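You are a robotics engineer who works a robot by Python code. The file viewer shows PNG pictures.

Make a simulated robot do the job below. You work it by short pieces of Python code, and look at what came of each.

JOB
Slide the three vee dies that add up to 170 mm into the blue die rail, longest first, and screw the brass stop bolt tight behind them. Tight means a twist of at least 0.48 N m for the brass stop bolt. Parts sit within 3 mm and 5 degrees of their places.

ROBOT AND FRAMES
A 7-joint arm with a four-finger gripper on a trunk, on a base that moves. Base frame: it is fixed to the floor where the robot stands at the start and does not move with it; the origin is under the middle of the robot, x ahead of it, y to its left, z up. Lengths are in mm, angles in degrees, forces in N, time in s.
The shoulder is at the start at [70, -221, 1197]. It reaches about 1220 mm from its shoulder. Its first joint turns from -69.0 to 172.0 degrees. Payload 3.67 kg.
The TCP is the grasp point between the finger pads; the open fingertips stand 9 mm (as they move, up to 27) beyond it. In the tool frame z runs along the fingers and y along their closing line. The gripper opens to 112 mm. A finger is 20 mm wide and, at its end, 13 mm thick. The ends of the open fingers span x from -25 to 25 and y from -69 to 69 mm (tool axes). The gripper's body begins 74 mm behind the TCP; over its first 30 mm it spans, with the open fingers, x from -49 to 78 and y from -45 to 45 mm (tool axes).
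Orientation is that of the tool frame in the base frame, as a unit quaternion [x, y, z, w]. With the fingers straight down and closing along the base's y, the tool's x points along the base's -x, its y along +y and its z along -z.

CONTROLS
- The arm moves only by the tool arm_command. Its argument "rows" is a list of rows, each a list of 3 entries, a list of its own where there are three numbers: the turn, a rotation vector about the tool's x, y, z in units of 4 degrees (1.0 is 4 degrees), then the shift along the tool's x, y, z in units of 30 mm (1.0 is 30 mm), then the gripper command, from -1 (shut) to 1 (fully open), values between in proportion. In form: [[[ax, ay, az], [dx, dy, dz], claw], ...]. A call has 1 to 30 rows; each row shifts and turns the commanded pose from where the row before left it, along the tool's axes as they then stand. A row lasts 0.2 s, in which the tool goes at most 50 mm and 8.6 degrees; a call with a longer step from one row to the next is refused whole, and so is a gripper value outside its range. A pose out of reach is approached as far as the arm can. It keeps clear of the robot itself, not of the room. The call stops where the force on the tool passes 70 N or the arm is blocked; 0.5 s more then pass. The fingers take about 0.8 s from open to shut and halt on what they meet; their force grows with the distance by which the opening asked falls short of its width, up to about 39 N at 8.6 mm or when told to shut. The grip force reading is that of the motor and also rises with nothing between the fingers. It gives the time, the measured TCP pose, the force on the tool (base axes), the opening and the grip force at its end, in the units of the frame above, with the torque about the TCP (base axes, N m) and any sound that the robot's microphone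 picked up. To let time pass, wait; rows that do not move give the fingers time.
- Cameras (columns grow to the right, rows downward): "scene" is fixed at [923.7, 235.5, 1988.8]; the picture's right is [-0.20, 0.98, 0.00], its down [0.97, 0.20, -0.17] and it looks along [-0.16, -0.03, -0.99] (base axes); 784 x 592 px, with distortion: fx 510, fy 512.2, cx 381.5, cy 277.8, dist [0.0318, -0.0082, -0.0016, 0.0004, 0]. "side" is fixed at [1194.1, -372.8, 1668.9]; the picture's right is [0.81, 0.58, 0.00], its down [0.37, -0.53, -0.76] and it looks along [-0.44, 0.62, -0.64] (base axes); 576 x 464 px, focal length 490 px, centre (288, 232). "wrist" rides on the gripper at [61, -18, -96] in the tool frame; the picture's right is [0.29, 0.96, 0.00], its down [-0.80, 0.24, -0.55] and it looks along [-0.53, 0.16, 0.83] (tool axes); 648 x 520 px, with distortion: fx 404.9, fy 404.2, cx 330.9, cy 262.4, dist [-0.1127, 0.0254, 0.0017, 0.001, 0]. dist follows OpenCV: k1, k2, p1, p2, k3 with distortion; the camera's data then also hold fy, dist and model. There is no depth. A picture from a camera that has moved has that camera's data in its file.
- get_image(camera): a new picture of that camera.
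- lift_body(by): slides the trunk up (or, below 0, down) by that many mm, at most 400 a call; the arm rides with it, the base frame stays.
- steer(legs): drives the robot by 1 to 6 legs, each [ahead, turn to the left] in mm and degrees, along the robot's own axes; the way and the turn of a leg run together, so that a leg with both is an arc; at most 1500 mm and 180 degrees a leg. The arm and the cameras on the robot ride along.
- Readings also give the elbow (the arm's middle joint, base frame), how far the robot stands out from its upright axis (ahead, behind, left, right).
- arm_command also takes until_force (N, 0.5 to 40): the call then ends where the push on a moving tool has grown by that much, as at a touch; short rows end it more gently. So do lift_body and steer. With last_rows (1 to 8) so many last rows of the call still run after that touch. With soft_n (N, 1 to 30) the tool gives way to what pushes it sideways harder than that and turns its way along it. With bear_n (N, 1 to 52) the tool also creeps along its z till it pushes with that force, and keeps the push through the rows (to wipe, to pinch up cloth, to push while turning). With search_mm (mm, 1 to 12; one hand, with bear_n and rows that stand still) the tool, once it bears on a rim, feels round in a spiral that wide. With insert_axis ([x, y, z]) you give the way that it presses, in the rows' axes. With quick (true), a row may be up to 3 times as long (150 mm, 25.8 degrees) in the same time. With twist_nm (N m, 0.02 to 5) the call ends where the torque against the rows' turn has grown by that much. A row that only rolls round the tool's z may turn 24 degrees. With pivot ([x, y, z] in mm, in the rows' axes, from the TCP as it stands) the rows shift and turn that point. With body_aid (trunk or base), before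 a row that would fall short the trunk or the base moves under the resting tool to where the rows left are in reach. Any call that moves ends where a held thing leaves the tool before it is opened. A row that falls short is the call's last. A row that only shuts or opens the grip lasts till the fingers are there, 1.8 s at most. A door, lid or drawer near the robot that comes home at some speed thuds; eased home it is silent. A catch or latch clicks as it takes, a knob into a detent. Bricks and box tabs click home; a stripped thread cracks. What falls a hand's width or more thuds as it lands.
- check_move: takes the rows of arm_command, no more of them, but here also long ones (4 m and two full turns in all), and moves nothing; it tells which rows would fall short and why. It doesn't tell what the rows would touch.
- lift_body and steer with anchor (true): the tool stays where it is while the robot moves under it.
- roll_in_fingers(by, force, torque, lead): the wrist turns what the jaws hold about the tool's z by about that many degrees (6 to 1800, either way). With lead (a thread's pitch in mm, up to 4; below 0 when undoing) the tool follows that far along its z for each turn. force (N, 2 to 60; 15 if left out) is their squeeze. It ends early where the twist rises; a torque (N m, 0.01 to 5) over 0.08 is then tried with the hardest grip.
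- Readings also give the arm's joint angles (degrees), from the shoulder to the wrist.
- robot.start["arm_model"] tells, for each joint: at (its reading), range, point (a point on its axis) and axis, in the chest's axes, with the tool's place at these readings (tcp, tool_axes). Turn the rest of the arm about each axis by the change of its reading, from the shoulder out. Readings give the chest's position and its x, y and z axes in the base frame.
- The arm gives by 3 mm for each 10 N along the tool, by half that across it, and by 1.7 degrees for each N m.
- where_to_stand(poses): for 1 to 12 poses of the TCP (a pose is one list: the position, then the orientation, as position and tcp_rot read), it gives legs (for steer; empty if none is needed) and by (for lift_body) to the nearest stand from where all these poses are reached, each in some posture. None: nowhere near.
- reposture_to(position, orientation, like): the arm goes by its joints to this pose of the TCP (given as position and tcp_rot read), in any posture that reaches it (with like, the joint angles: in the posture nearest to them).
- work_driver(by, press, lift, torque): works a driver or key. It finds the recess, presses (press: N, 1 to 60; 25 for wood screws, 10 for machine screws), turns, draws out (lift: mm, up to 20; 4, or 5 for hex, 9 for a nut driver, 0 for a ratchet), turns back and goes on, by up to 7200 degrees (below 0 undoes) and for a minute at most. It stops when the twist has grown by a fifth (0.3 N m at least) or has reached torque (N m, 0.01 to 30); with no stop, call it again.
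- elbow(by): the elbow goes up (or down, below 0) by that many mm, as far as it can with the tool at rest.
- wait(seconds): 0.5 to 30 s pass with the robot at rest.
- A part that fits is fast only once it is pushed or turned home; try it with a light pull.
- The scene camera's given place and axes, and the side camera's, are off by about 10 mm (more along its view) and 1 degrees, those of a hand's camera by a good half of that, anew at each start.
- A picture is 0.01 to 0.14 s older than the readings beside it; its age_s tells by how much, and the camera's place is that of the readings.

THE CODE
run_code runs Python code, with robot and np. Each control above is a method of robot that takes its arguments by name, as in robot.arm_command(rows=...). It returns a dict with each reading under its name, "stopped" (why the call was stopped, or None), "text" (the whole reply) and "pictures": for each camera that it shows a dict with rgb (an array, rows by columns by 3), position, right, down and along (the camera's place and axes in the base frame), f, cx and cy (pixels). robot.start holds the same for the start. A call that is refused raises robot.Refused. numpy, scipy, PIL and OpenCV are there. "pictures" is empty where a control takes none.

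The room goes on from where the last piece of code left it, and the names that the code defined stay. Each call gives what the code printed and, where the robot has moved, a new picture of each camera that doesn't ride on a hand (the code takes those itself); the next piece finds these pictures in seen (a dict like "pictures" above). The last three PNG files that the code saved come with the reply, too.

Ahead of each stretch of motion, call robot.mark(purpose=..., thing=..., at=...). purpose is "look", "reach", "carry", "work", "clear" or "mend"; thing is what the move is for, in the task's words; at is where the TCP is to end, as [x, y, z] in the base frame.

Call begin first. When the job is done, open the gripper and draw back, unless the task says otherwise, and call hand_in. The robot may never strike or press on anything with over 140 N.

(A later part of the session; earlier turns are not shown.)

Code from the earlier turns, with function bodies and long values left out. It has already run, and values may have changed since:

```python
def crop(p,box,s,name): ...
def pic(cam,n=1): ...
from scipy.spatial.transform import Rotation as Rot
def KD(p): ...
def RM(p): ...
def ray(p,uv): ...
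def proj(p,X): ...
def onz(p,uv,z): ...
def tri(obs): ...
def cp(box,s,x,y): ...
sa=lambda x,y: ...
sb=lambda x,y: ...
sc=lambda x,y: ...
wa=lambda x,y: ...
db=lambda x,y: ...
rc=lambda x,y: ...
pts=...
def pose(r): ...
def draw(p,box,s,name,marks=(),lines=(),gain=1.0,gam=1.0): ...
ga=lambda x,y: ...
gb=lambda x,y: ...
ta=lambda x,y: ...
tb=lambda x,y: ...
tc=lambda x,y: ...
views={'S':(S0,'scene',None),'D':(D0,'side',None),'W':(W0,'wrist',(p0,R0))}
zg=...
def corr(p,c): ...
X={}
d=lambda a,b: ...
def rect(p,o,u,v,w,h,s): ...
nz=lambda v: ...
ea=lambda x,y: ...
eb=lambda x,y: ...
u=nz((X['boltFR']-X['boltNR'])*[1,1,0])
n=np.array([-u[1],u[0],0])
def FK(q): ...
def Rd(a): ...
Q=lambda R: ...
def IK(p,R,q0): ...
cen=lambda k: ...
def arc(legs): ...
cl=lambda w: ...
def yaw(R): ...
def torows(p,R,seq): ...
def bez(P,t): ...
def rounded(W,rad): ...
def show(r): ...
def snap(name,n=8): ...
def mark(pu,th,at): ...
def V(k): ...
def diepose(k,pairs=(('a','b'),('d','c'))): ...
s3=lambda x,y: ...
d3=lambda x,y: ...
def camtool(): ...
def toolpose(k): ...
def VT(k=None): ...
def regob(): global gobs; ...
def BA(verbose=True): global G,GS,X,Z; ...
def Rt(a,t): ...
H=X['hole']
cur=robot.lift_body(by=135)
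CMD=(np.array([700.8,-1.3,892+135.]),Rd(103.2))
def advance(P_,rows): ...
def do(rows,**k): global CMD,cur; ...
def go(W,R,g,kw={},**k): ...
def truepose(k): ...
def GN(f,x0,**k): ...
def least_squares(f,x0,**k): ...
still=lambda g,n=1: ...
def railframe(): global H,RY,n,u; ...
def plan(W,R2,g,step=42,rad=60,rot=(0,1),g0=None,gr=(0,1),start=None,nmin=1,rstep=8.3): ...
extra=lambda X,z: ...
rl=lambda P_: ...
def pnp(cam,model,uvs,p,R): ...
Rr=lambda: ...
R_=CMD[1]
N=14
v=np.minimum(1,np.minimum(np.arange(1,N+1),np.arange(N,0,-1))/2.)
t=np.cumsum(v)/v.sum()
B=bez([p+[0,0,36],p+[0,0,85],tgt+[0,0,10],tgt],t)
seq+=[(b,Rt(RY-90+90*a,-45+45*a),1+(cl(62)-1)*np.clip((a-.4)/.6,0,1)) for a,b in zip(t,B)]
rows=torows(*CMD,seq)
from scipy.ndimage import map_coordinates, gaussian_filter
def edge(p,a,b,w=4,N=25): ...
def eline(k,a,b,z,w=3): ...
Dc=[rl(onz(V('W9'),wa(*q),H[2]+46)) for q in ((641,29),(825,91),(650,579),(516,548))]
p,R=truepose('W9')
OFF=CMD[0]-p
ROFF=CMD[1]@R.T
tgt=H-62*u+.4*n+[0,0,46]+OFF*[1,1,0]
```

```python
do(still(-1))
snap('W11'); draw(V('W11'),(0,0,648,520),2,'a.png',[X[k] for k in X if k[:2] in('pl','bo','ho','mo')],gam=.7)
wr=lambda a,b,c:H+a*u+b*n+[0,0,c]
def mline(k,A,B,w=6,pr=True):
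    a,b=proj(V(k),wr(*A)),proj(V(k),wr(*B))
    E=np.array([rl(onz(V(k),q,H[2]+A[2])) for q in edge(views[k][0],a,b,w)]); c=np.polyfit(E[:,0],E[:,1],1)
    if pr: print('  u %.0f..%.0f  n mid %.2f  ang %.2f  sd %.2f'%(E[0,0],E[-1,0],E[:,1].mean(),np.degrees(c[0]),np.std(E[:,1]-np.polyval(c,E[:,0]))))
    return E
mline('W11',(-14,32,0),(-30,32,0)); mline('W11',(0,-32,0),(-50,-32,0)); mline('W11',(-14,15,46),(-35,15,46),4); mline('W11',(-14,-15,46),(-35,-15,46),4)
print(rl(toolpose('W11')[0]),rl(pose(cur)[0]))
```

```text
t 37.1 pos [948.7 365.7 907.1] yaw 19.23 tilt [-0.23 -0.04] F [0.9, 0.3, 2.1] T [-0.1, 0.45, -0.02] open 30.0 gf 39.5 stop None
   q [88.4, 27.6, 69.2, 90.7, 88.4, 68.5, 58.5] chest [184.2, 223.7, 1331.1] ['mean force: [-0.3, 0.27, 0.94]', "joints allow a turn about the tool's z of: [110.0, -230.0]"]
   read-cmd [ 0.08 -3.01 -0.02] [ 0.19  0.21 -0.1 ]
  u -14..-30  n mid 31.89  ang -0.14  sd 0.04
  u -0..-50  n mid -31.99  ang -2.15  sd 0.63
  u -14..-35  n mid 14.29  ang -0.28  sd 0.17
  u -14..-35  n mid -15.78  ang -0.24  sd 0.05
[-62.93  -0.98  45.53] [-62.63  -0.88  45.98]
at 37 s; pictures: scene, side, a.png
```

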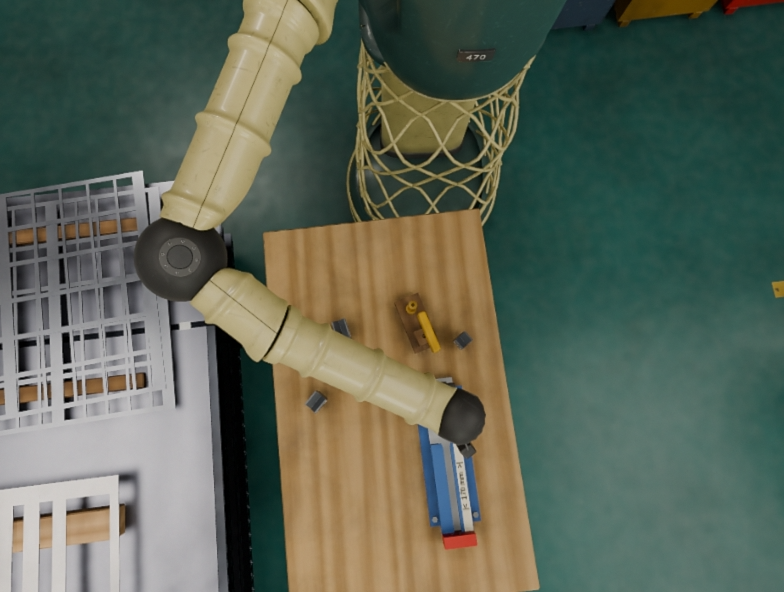

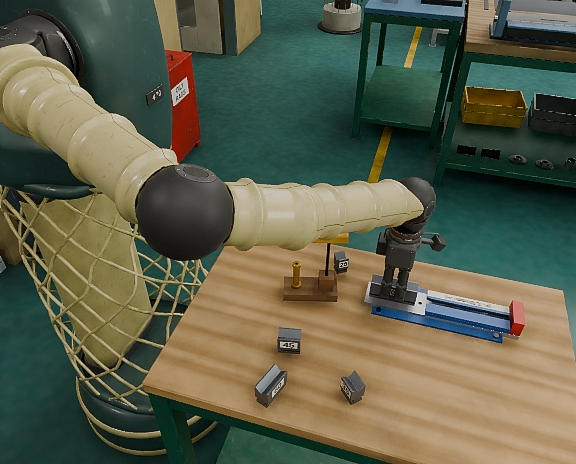

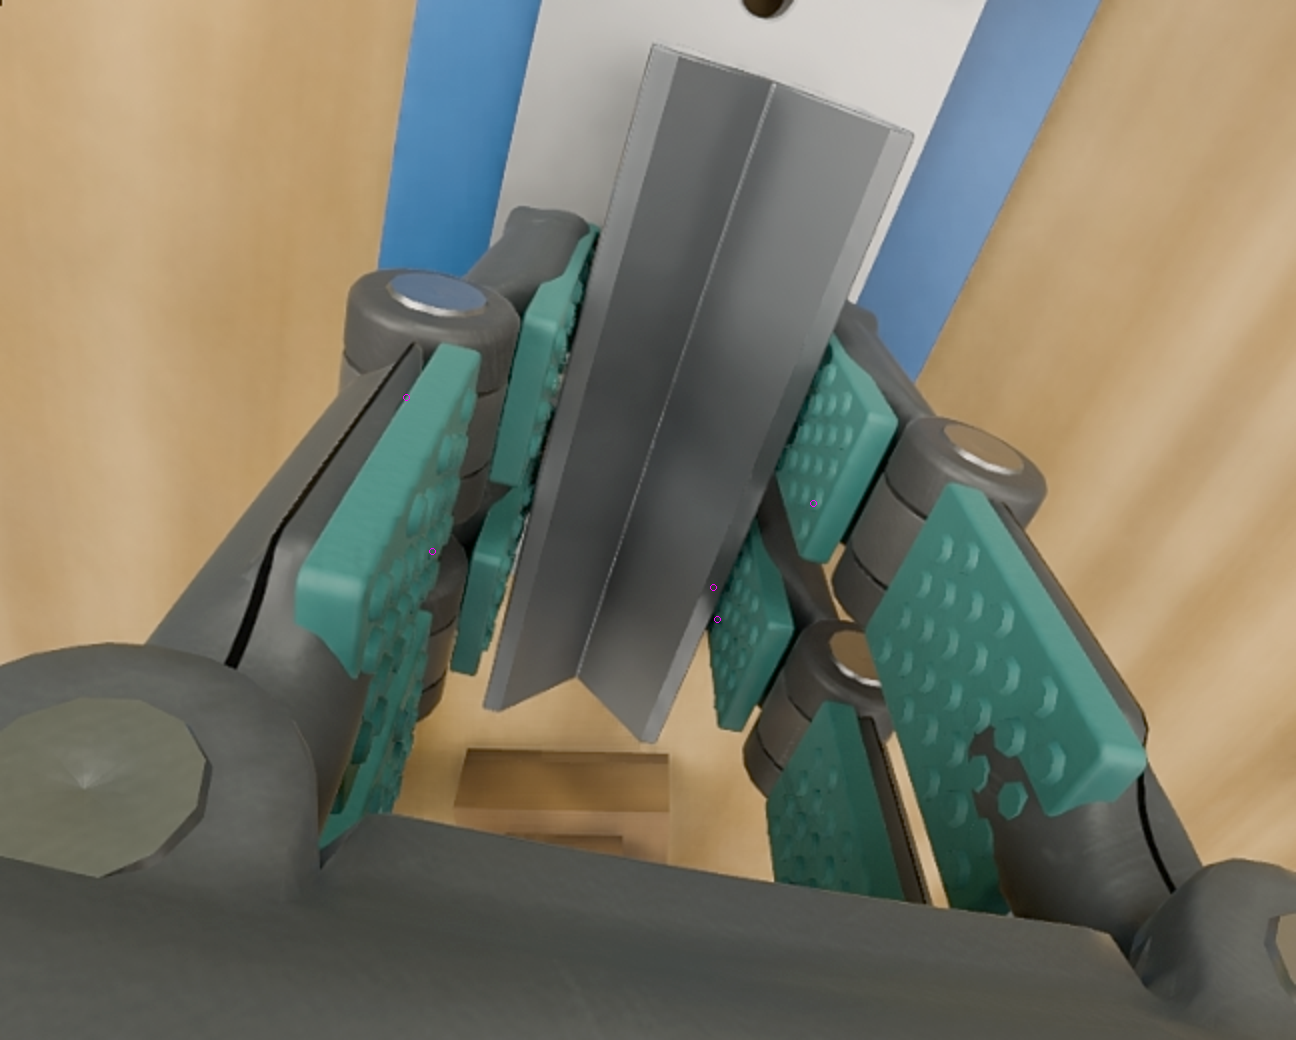

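```python
a=CMD[0]+14*u+.7*n+[0,0,.3]; b=a+184*u
mark('carry','100 mm vee die',b)
go([a,b],CMD[1],-1,step=10,rad=5,kw=dict(until_force=14))
print(rl(pose(cur)[0]),Rr().T@cur['contact_force'])
snap('W12'); draw(V('W12'),(0,0,648,520),2,'a.png',[X[k] for k in X if k[:2] in('pl','bo','ho','mo','re')],gam=.7)
```

```text
t 40.8 pos [1011.4  389.5  905.5] yaw 18.75 tilt [-0.41 -0.3 ] F [-0.1, -6.9, 4.5] T [-0.13, 0.08, -0.03] open 30.0 gf 39.0 stop stopped in row 9: the force on the tool changed by as much as was asked; the commanded pose now lies on the row's line, as far along as the tool got
   q [87.5, 22.8, 70.2, 78.6, 92.1, 69.7, 51.1] chest [184.6, 223.3, 1331.1] ["joints allow a turn about the tool's z of: [120.0, -220.0]", "stopped in row 9: the force on the tool changed by as much as was asked; the commanded pose now lies on the row's line, as far along as the tool got"]
   read-cmd [-124.12  -44.57   -1.92] [-0.07  0.4  -0.57]
[ 4.41  1.13 44.38] [-2.35 -6.49  4.5 ]
at 41 s; pictures: scene, side, a.png
```

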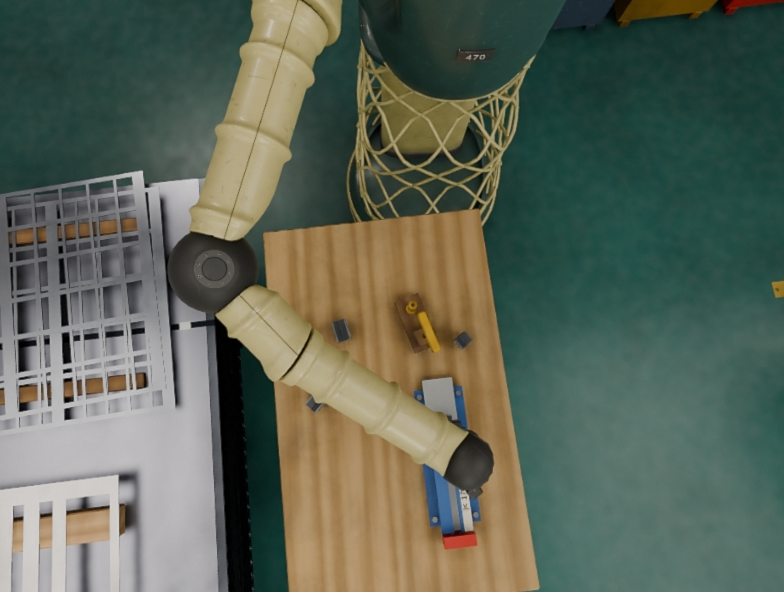

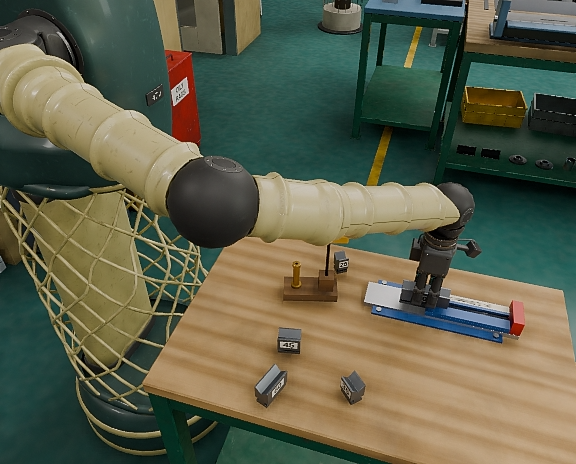

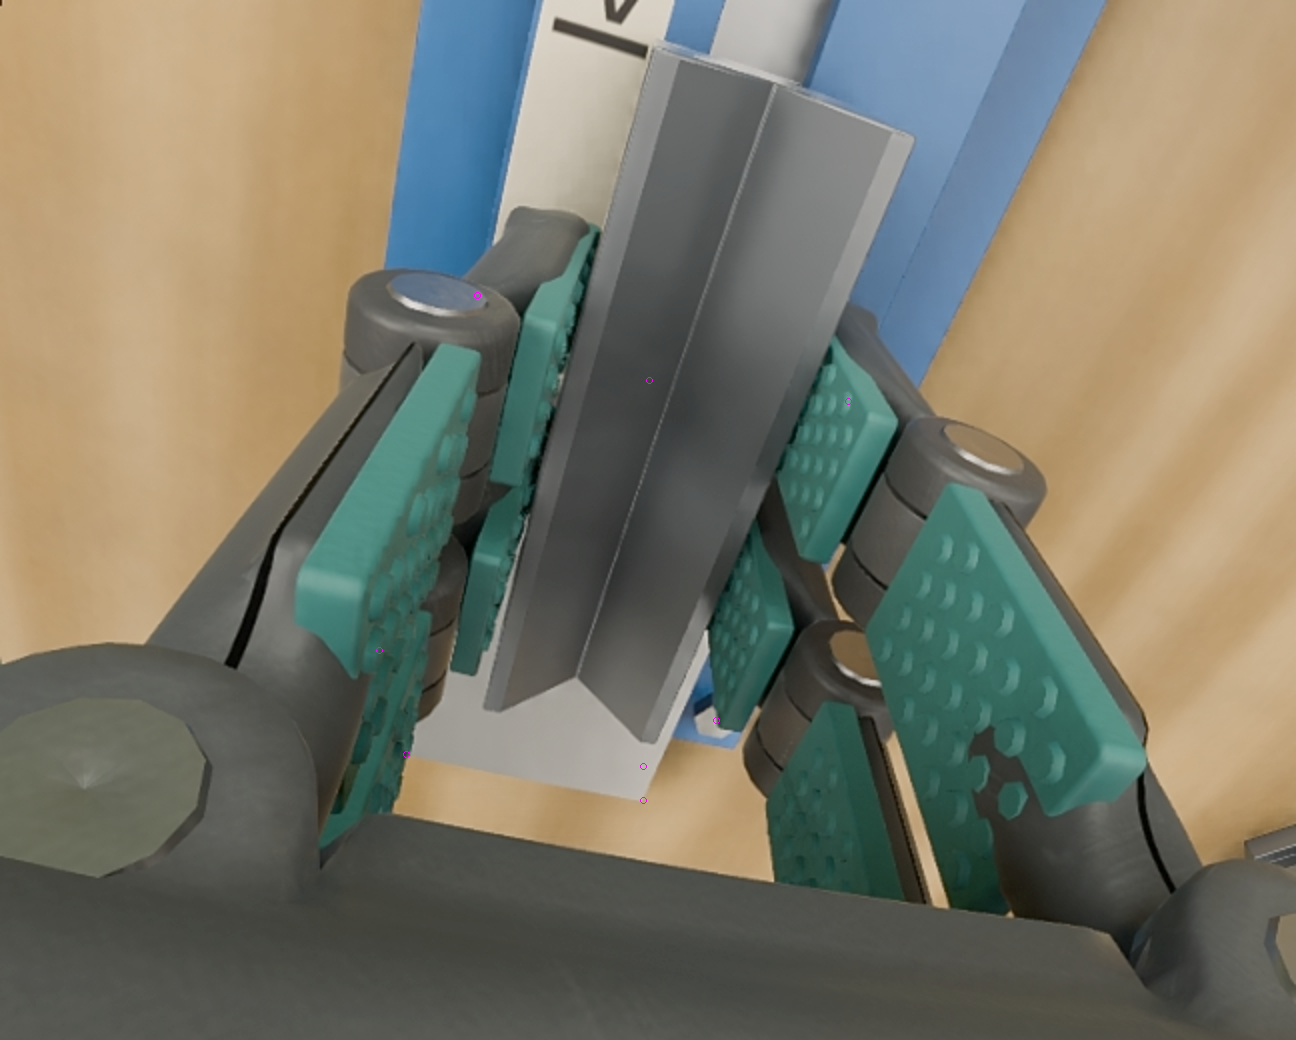

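```python
a=CMD[0]+8*u-1.0*n+[0,0,1.2]; b=a+124*u
mark('carry','100 mm vee die',b)
go([a,b],CMD[1],-1,step=9,rad=4,kw=dict(until_force=20,soft_n=4))
print(rl(pose(cur)[0]),Rr().T@cur['contact_force'])
snap('W13'); draw(V('W13'),(0,0,648,520),2,'a.png',[X[k] for k in X if k[:2] in('pl','bo','ho','mo','re')],gam=.7)
```

```text
t 46.5 pos [1132.5  429.3  906.2] yaw 18.89 tilt [-0.9  -0.15] F [-15.3, -6.8, -1.2] T [-0.03, -0.06, 0.19] open 30.0 gf 39.0 stop None
   q [83.8, 10.1, 73.2, 47.3, 98.2, 73.5, 32.1] chest [183.4, 223.3, 1331.3] ["joints allow a turn about the tool's z of: [140.0, -200.0]"]
   read-cmd [-3.98 -2.39 -0.5 ] [0.15 0.49 0.13]
[131.87  -0.83  45.08] [-16.68  -1.43  -1.2 ]
at 47 s; pictures: scene, side, a.png
```

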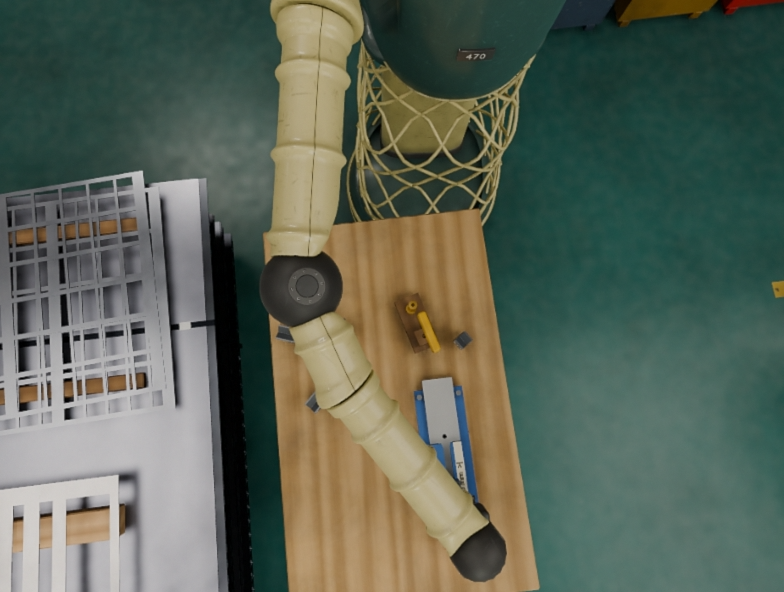

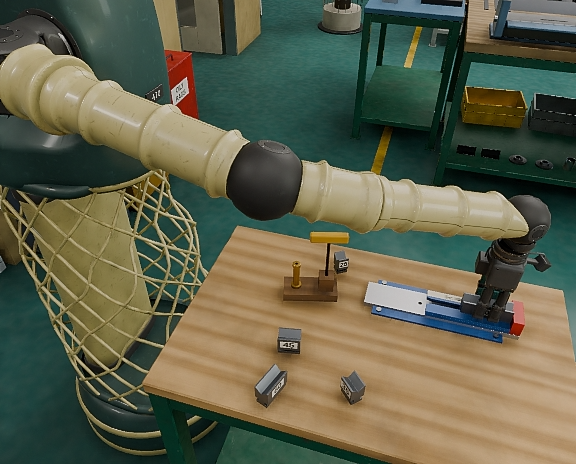

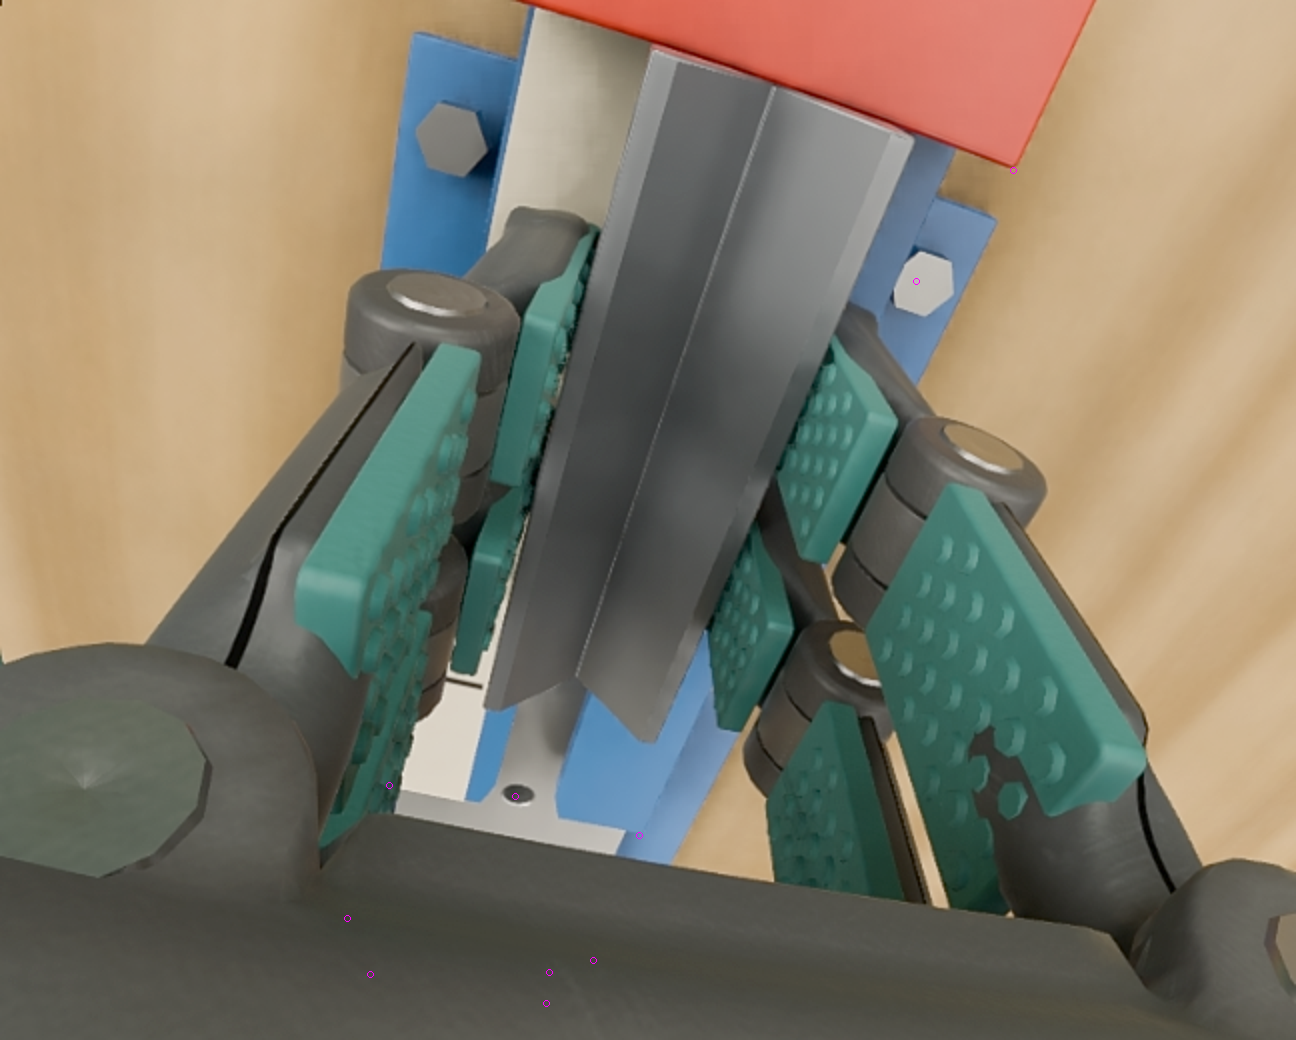

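```python
for k,uv in {'boltFR':(923,284),'redNR':(1016,167),'hole':(518,794)}.items(): pts[k]['W13']=wa(*uv)
pts['boltFL']=dict(W13=wa(451,139),S=rc(514,928)); zg['bolts'].append('boltFL')
pts['plate NR']['W12']=wa(643,801)
mark('clear','100 mm vee die',CMD[0])
do(still(cl(58)))
CMD=pose(cur)
BA(); railframe()
c45,a45=diepose('45'); print(c45,a45)
tgt=c45-6*Rd(a45)[:,0]+[0,0,50]
mark('reach','45 mm vee die',tgt)
go([CMD[0]+[0,0,70],tgt+[8,8,28],tgt],Rd(a45),cl(58),rad=[40,50],rot=(.15,.9))
snap('W14'); draw(V('W14'),(0,0,648,520),2,'a.png',[X[k] for k in X if k[:2] in('45','60')],gam=.7)
```

```text
t 47.9 pos [1133.   429.   905.9] yaw 18.89 tilt [-0.9  -0.15] F [-0.2, 1.1, 0.4] T [0.0, 0.02, -0.02] open 58.0 gf 0.0 stop None
   q [83.9, 10.3, 73.2, 47.6, 98.2, 73.5, 32.2] chest [184.7, 224.6, 1331.3] ['mean force: [-1.37, -0.15, 0.14]', "joints allow a turn about the tool's z of: [140.0, -200.0]"]
   read-cmd [ 0.5 -0.3 -0.3] [0. 0. 0.]
rms 0.6173524766130101 [(('grip', 'W2', 1, -1), 2.7), (('35c', 'S'), 2.6), (('60b', 'S'), -2.4), (('extra', 3), -2.3), (('45d', 'D'), 2.3), (('lBR', 'D'), 2.3)]
{'scene': array([  0.3 , -10.83,  14.93,   0.89,  -0.21,  -0.67]), 'side': array([-1.02, -1.13,  2.94,  0.14,  0.04, -0.47]), 'wrist': array([0.44, 5.58, 5.57, 0.44, 0.32, 0.15])} [25.01  5.12] {'o112': array([56.31,  8.92]), 'o67': array([34.05, 23.72]), 'o50': array([25.3 , 25.82])} {'table': 846.7, 'plate': 861.0, 'bolts': 859.6, 'red': 896.4, 'block': 868.7, 'die': 894.5, 'ly': 878.7, 'top': 849.2, 'lf': 875.4}
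sd wrist [0.3  0.42 0.55 0.12 0.12 0.07] z [0.95 0.62 0.67 0.88 0.79 0.62 0.63 0.63 0.68] hole [0.51 0.59 0.63]
[1007.7   387.08  861.04] 19.041880775023948
[841.78 128.45 894.49] 31.066899729465696
t 51.1 pos [837.4 128.8 947.7] yaw 30.38 tilt [0.33 0.09] F [-0.7, 0.4, -0.1] T [0.0, 0.01, 0.01] open 57.4 gf 0.1 stop None
   q [96.0, 56.5, 62.7, 120.1, 81.0, 69.1, 48.3] chest [184.5, 222.8, 1329.6] ["joints allow a turn about the tool's z of: [120.0, -220.0]"]
   read-cmd [0.76 3.45 3.21] [ 0.09 -0.33 -0.69]
at 51 s; pictures: scene, side, a.png
```

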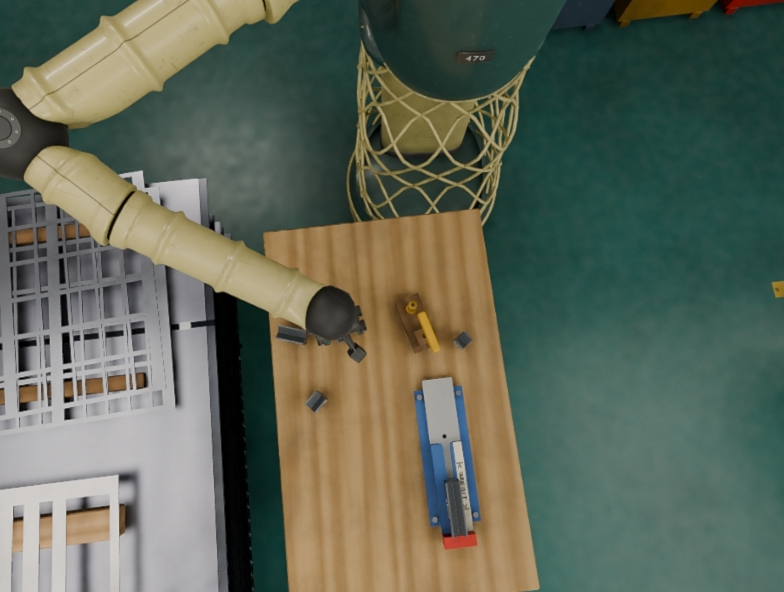

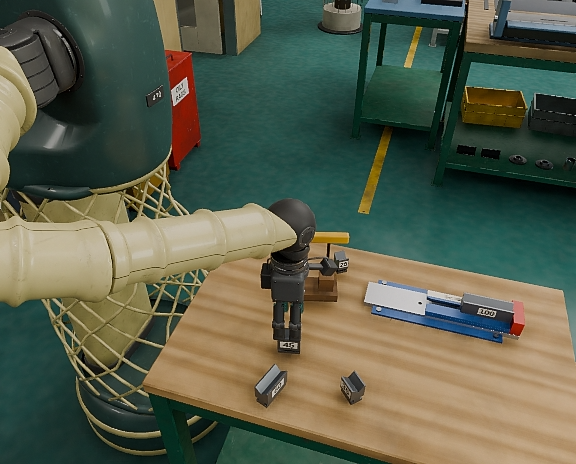

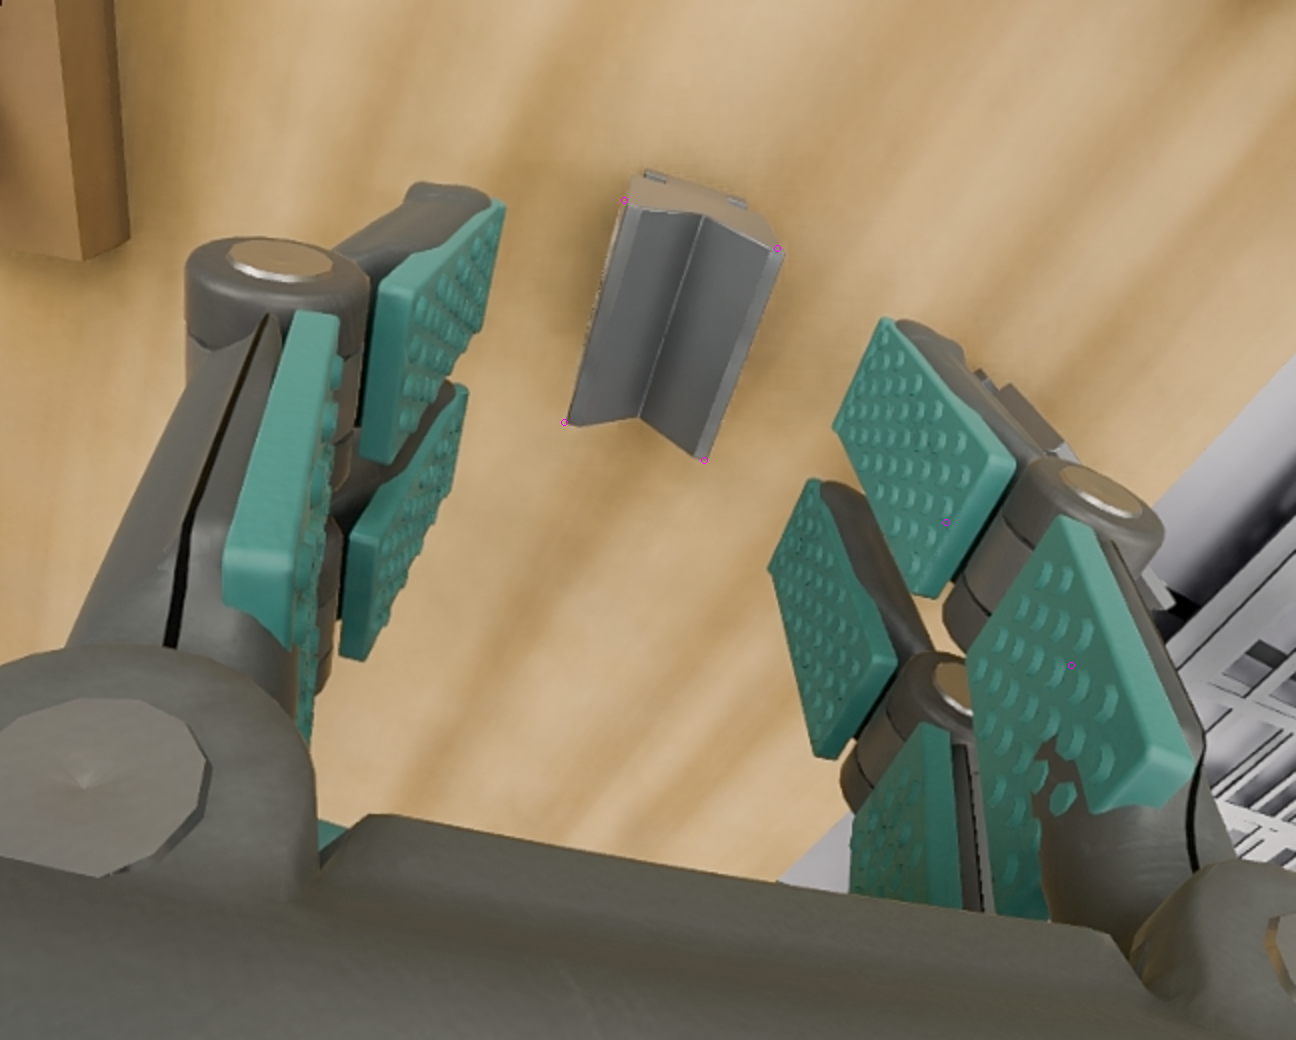

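```python
for k,uv in {'45a':(567,425),'45b':(625,204),'45c':(784,253),'45d':(708,462)}.items(): pts[k]['W14']=wa(*uv)
pts['blockNRb']=dict(W14=wa(130,238)); X['blockNRb']=X['blockNR']*[1,1,0]+[0,0,849.2]; zg['top'].append('blockNRb'); pts['blockNR']['W14']=wa(83,260)
BA()
def sync(k):
    global CMD
    a,b=truepose(k),pose(cur)
    CMD=((a[0]+b[0])/2,Rot.from_matrix([a[1],b[1]]).mean().as_matrix()); print('sync',CMD[0],a[0]-b[0],yaw(CMD[1]))
sync('W14'); c45,a45=diepose('45'); print(c45,a45)
tgt=c45-6*Rd(a45)[:,0]; tgt[2]=Z['top']+45.5
mark('reach','45 mm vee die',tgt)
go([tgt+[0,0,30],tgt],Rd(a45),cl(58),step=15,rad=10,rot=(0,.6),kw=dict(until_force=8))
snap('W15',3); draw(V('W15'),(0,0,648,520),1.5,'a.png',[X[k] for k in X if k[:2] in('45','60')],gam=.7)
```

```text
rms 0.6170809769012882 [(('grip', 'W2', 1, -1), 2.7), (('45c', 'D'), 2.6), (('35c', 'S'), 2.5), (('60b', 'S'), -2.5), (('45d', 'D'), 2.5), (('extra', 3), -2.4)]
{'scene': array([  0.24, -11.29,  14.7 ,   0.87,  -0.21,  -0.66]), 'side': array([-1.65, -0.97,  2.78,  0.15,  0.07, -0.47]), 'wrist': array([0.31, 5.64, 5.48, 0.42, 0.35, 0.15])} [25.02  5.12] {'o112': array([56.33,  8.94]), 'o67': array([34.06, 23.75]), 'o50': array([25.31, 25.85])} {'table': 846.9, 'plate': 861.2, 'bolts': 859.7, 'red': 896.5, 'block': 868.8, 'die': 894.6, 'ly': 878.8, 'top': 849.4, 'lf': 875.5}
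sd wrist [0.29 0.42 0.54 0.12 0.11 0.06] z [0.94 0.62 0.67 0.87 0.77 0.6  0.62 0.62 0.67] hole [0.51 0.58 0.62]
sync [837.95 129.07 946.86] [ 1.09  0.55 -1.68] 30.401633906561866
[841.71 128.19 894.59] 30.940195746814606
t 53.8 pos [835.1 124.2 895.9] yaw 30.96 tilt [-0.41 -0.23] F [1.0, -0.6, 0.2] T [-0.03, -0.01, -0.02] open 57.4 gf 0.0 stop None
   q [91.3, 55.5, 61.6, 117.7, 77.5, 65.9, 47.9] chest [184.2, 223.9, 1331.4] ["joints allow a turn about the tool's z of: [120.0, -220.0]"]
   read-cmd [-1.47 -0.9   1.04] [-0.23  0.41  0.02]
at 54 s; pictures: scene, side, a.png
```

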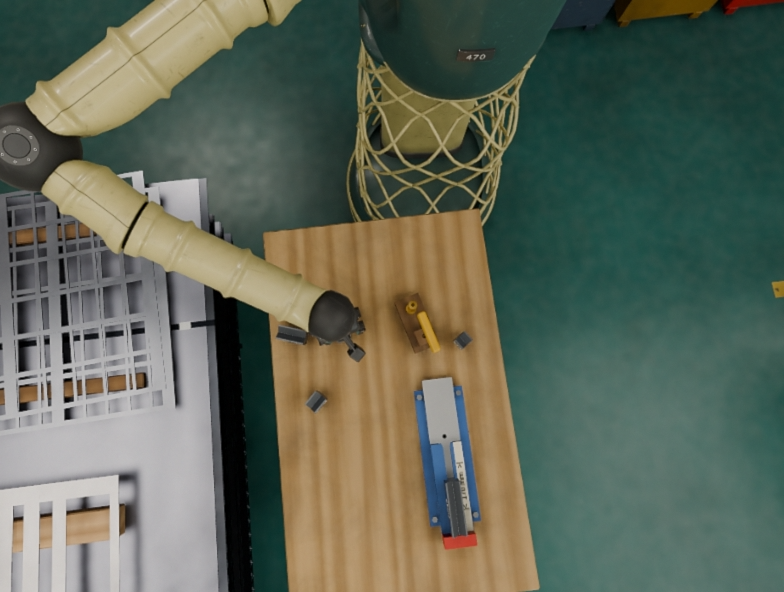

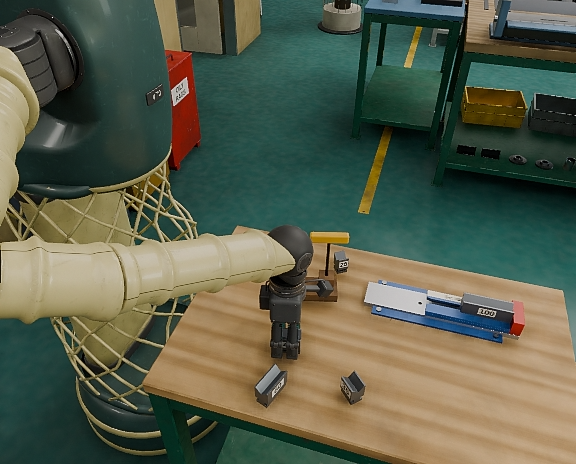

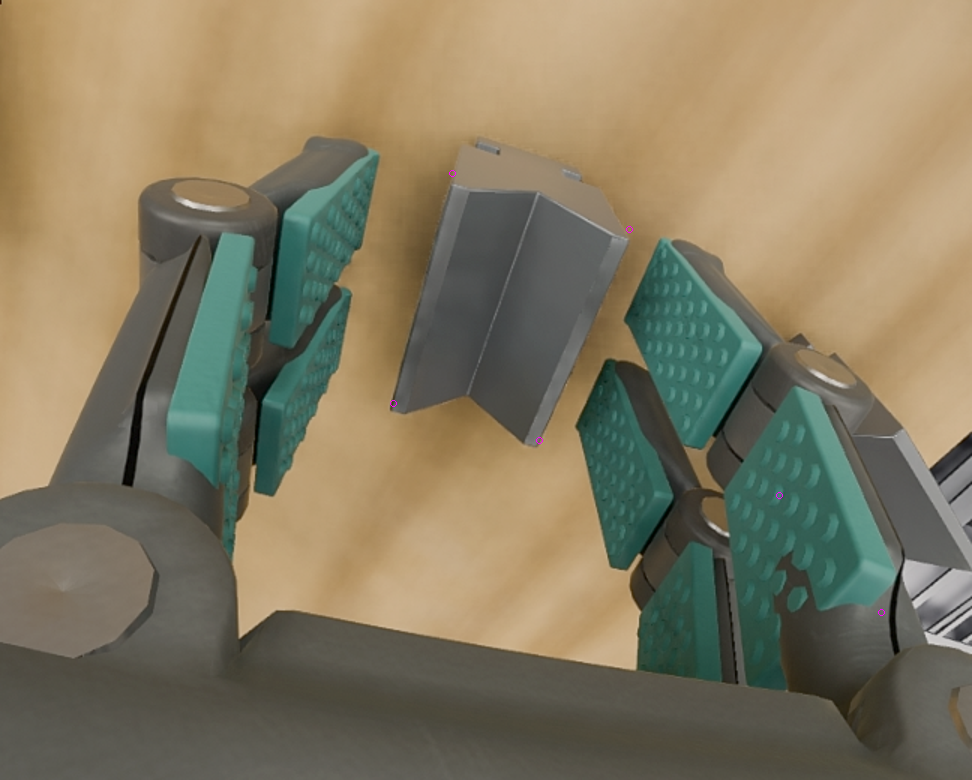

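```python
w15=lambda x,y:cp((0,0),1.5,x,y)
for k,uv in {'45a':(389,411),'45b':(451,183),'45c':(629,238),'45d':(538,447)}.items(): pts[k]['W15']=w15(*uv)
do(still(-1))
if 27<cur['opening']<32:
    BA(False); sync('W15'); railframe()
    tgt=wr(-34,0,45.5+12)
    mark('carry','45 mm vee die',tgt)
    go([CMD[0]+[0,0,50],[945,220,945],tgt+[0,-6,22],tgt],Rd(RY),-1,rad=[30,90,25],rot=(.15,.9))
    snap('W16'); draw(V('W16'),(0,0,648,520),2,'a.png',[X[k] for k in X if k[:2] in('pl','bo','ho','mo','re')],gam=.7)
```

```text
t 54.5 pos [834.6 124.  895.1] yaw 30.85 tilt [-0.1 -0.5] F [1.3, 1.0, 0.1] T [0.07, -0.06, -0.01] open 30.0 gf 38.5 stop None
   q [91.4, 55.4, 61.5, 117.9, 77.1, 66.1, 48.3] chest [184.1, 223.9, 1331.4] ['mean force: [-0.51, -0.32, 1.01]', "joints allow a turn about the tool's z of: [120.0, -220.0]"]
   read-cmd [-1.97 -1.1   0.24] [-0.5   0.1  -0.09]
sync [835.14 124.14 894.75] [ 1.07  0.29 -0.69] 30.881174572603125
[1007.66  386.92  861.28] 19.02809519300654
t 57.6 pos [974.7 377.8 917.7] yaw 19.23 tilt [-0.19 -0.26] F [0.6, 0.3, -3.6] T [-0.01, 0.0, 0.02] open 30.0 gf 39.0 stop None
   q [89.3, 25.6, 69.3, 86.5, 90.7, 69.2, 55.7] chest [184.8, 224.4, 1332.0] ["joints allow a turn about the tool's z of: [110.0, -220.0]"]
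   read-cmd [-0.82  1.97 -1.08] [-0.26  0.19  0.2 ]
at 58 s; pictures: scene, side, a.png
```

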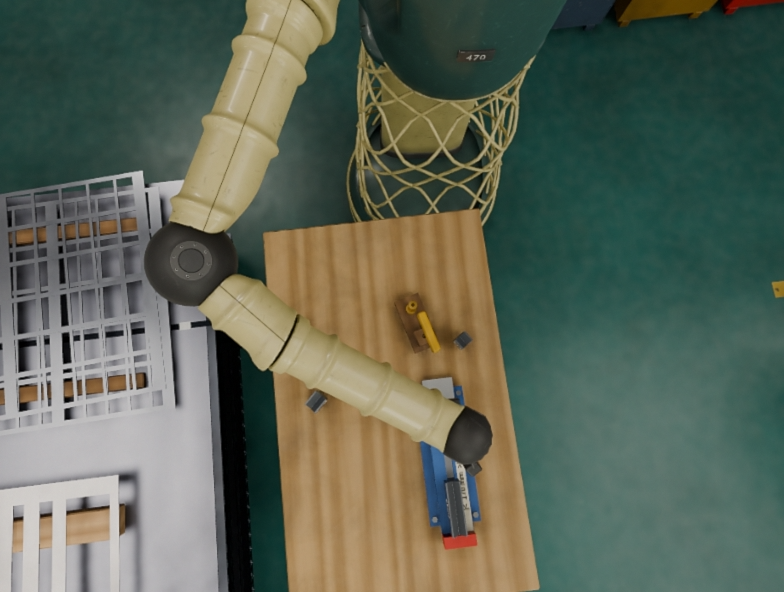

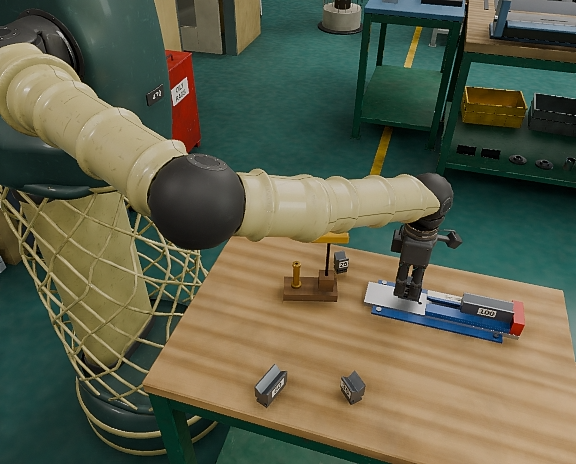

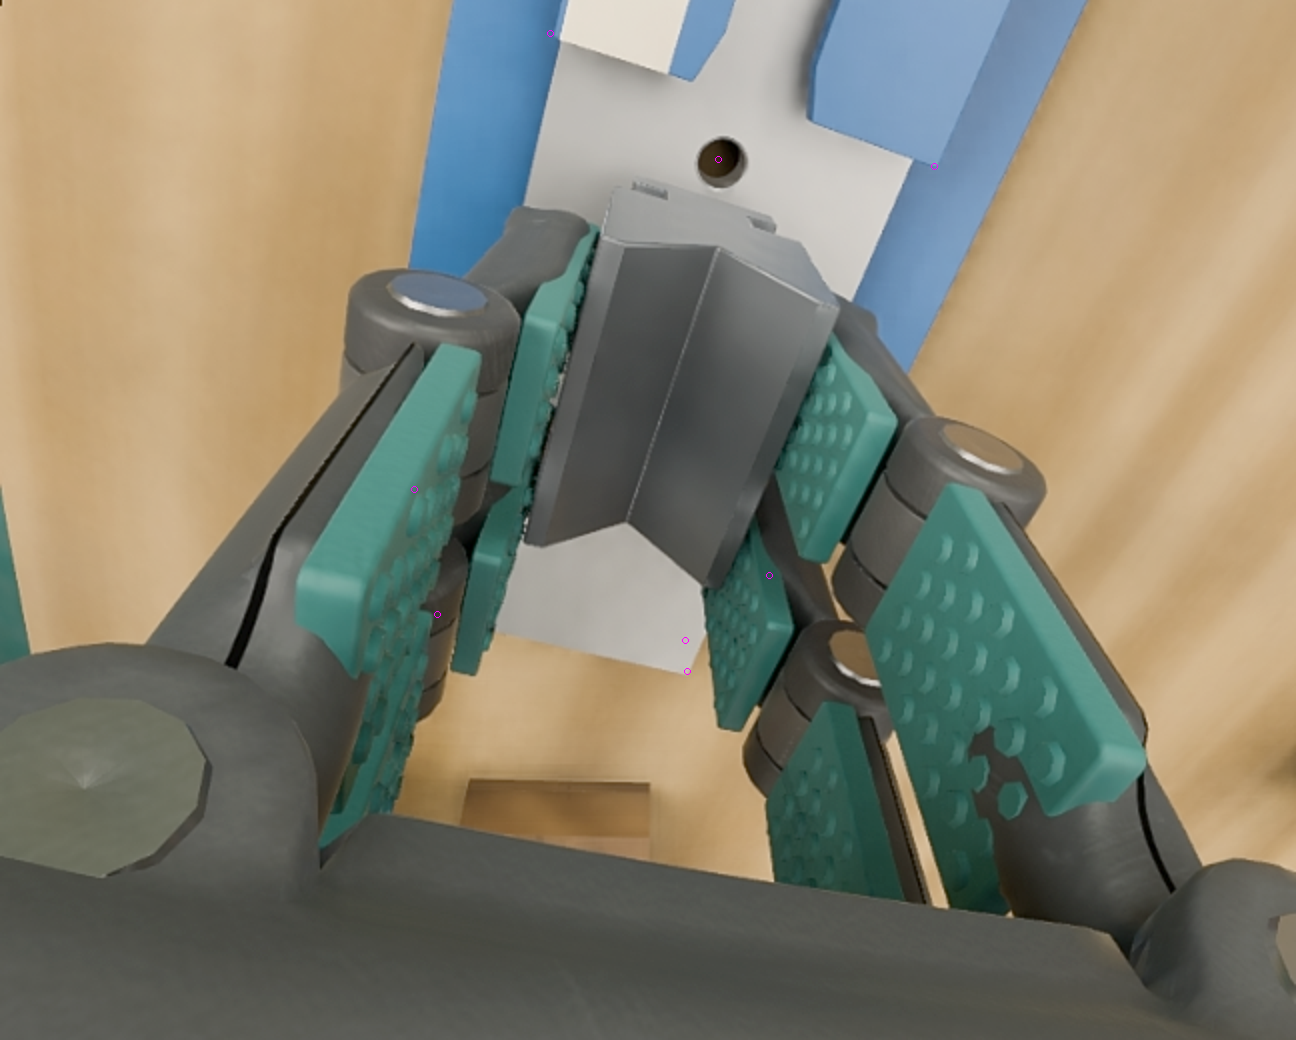

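```python
for k,uv in {'hole':(722,162),'mouthR':(936,166),'plate NR':(686,675)}.items(): pts[k]['W16']=wa(*uv)
pts['lipR']=dict(W16=wa(809,119),W7=wa(243,79),W13=wa(559,817)); pts['lipL']=dict(W16=wa(693,81),W13=wa(484,802)); zg['lip']=['lipR','lipL','mouthR']
BA(); railframe(); print(rl(X['lipR']),rl(X['lipL']))
pd,Rdie=pnp(V('W16'),[(22.5,15,46),(22.5,-15,46),(-22.5,15,46),(-22.5,-15,46),(22.5,11.5,0),(22.5,-11.5,0)],[wa(601,238),wa(840,309),wa(526,544),wa(718,591),wa(637,178),wa(772,217)],wr(-30,0,11),Rr())
print(rl(pd),np.degrees(Rot.from_matrix(Rr().T@Rdie).as_rotvec()))
sync('W16'); p,R=truepose('W16'); print(rl(p),R.T@(pd-p),np.degrees(Rot.from_matrix(R@Rd(RY).T).as_rotvec()))
```

```text
rms 0.6160207063147563 [(('45c', 'D'), 2.9), (('grip', 'W2', 1, -1), 2.8), (('35c', 'S'), 2.5), (('45d', 'D'), 2.5), (('60b', 'S'), -2.4), (('extra', 3), -2.4)]
{'scene': array([  0.18, -11.5 ,  14.61,   0.86,  -0.21,  -0.65]), 'side': array([-1.83, -1.24,  2.73,  0.14,  0.08, -0.46]), 'wrist': array([0.31, 5.59, 5.43, 0.42, 0.34, 0.15])} [25.01  5.12] {'o112': array([56.31,  8.89]), 'o67': array([34.05, 23.69]), 'o50': array([25.3 , 25.79])} {'table': 847.0, 'plate': 861.4, 'bolts': 859.8, 'red': 896.6, 'block': 868.9, 'die': 894.7, 'ly': 878.9, 'top': 849.5, 'lf': 875.6, 'lip': 874.8}
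sd wrist [0.28 0.41 0.52 0.11 0.11 0.06] z [0.94 0.6  0.65 0.86 0.76 0.59 0.61 0.61 0.66 0.61] hole [0.42 0.46 0.6 ]
[1007.78  386.68  861.36] 19.026352507716272
[12.13 -9.66 13.46] [11.92  9.46 13.42]
pnp res [-0.21  0.06 -0.06  0.41 -1.2  -0.22  1.57 -0.3   1.16 -0.32 -1.21  0.3 ]
[-27.46   1.51   9.53] [-0.42 -0.07  0.47]
sync [974.45 377.44 917.73] [-0.49 -0.72  0.07] 19.21888576499782
[-34.87   1.86  56.41] [ 7.58  0.22 46.85] [-0.25  0.13  0.19]
at 58 s; pictures: none, as the robot has not moved
```

```python
Rc=Rot.from_rotvec(.75*Rot.from_matrix(Rr()@Rdie.T).as_rotvec()).as_matrix()@CMD[1]
tgt=CMD[0]-1.6*n+4*u+[0,0,-13]
mark('carry','45 mm vee die',tgt)
go([tgt+[0,0,6],tgt],Rc,-1,step=3,rad=3,rot=(0,.5),kw=dict(until_force=4))
print(rl(pose(cur)[0]),Rr().T@cur['contact_force'])
snap('W17',4); draw(V('W17'),(230,0,500,200),4,'a.png',[X[k] for k in X if k[:2] in('pl','bo','ho','mo','li')],gam=.7)
```

```text
t 59.2 pos [979.1 377.3 907.1] yaw 18.89 tilt [-0.4   0.28] F [0.1, -0.2, -1.0] T [-0.06, 0.08, 0.0] open 30.0 gf 38.7 stop None
   q [88.4, 25.5, 69.2, 85.2, 90.7, 68.2, 55.1] chest [184.5, 224.4, 1332.0] ["joints allow a turn about the tool's z of: [110.0, -220.0]"]
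   read-cmd [0.34 0.07 2.37] [0.26 0.08 0.02]
[-30.17   0.48  45.74] [ 0.03 -0.22 -1.  ]
at 59 s; pictures: scene, side, a.png
```

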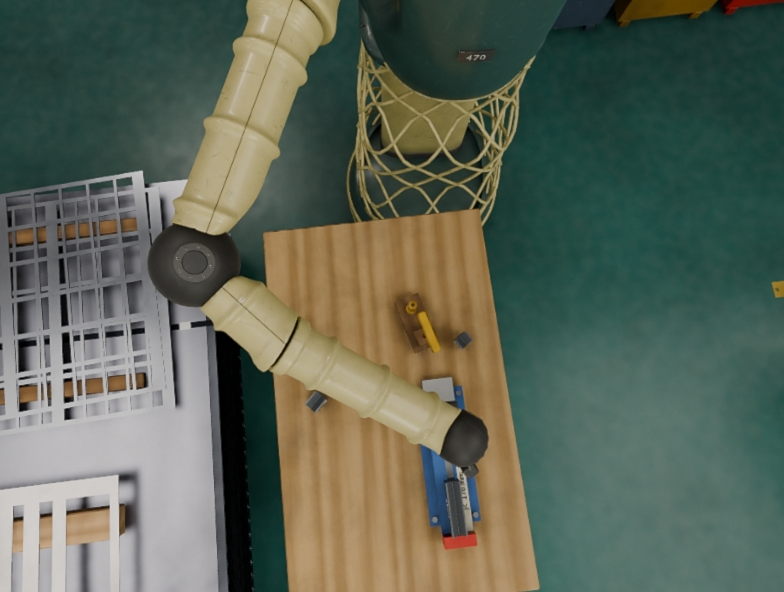

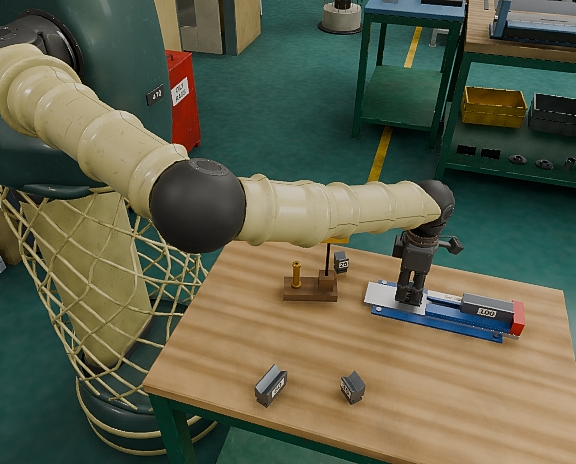

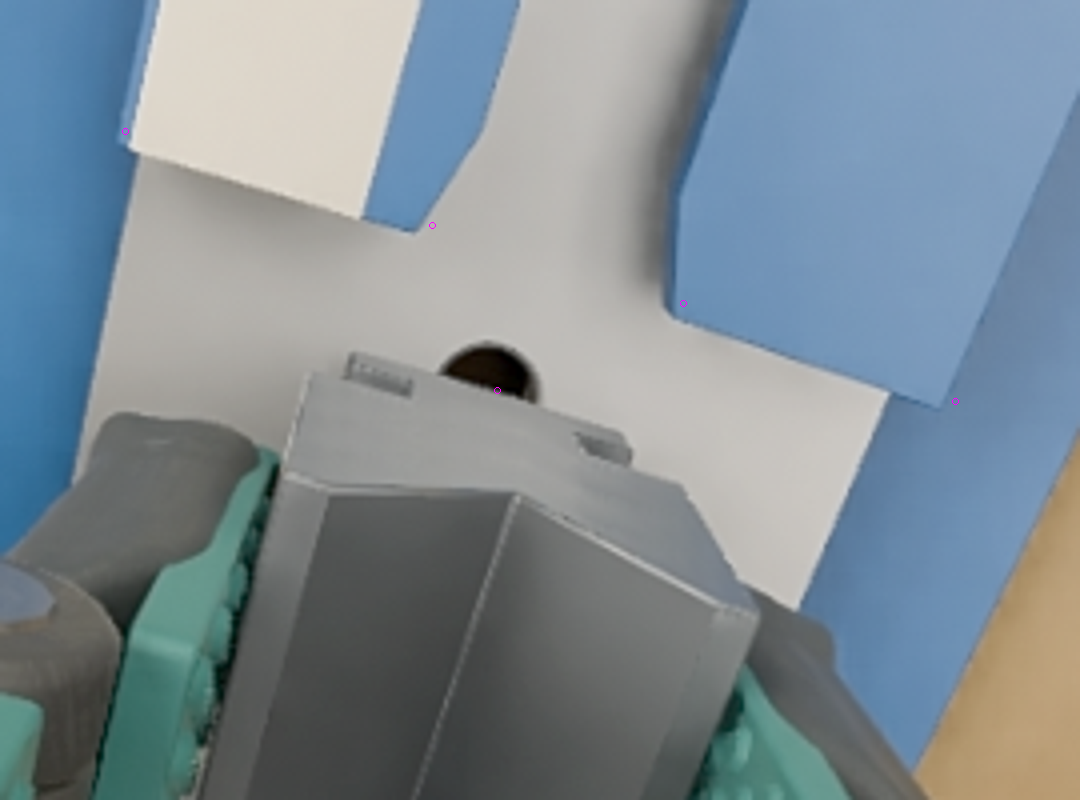

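```python
b=CMD[0]+86*u-.3*n
mark('carry','45 mm vee die',b)
go([b],CMD[1],-1,step=8,kw=dict(until_force=15,soft_n=4))
print(rl(pose(cur)[0]),Rr().T@cur['contact_force'])
snap('W18',4); draw(V('W18'),(0,0,648,520),2,'a.png',[X[k] for k in X if k[:2] in('pl','bo','ho','mo','li')],gam=.7)
```

```text
t 63.6 pos [1056.2  402.8  905.6] yaw 18.76 tilt [-0.49  0.15] F [-4.4, -1.7, 0.7] T [-0.09, 0.03, -0.06] open 30.0 gf 39.6 stop stopped in row 13: the force on the tool changed by as much as was asked; the commanded pose now lies on the row's line, as far along as the tool got
   q [86.7, 19.1, 70.7, 69.0, 95.0, 70.1, 44.7] chest [183.4, 223.0, 1330.9] ["joints allow a turn about the tool's z of: [130.0, -210.0]", "stopped in row 13: the force on the tool changed by as much as was asked; the commanded pose now lies on the row's line, as far along as the tool got"]
   read-cmd [-3.96 -2.18  0.87] [ 0.13  0.17 -0.11]
[51.03 -0.55 44.24] [-4.71 -0.17  0.7 ]
at 64 s; pictures: scene, side, a.png
```

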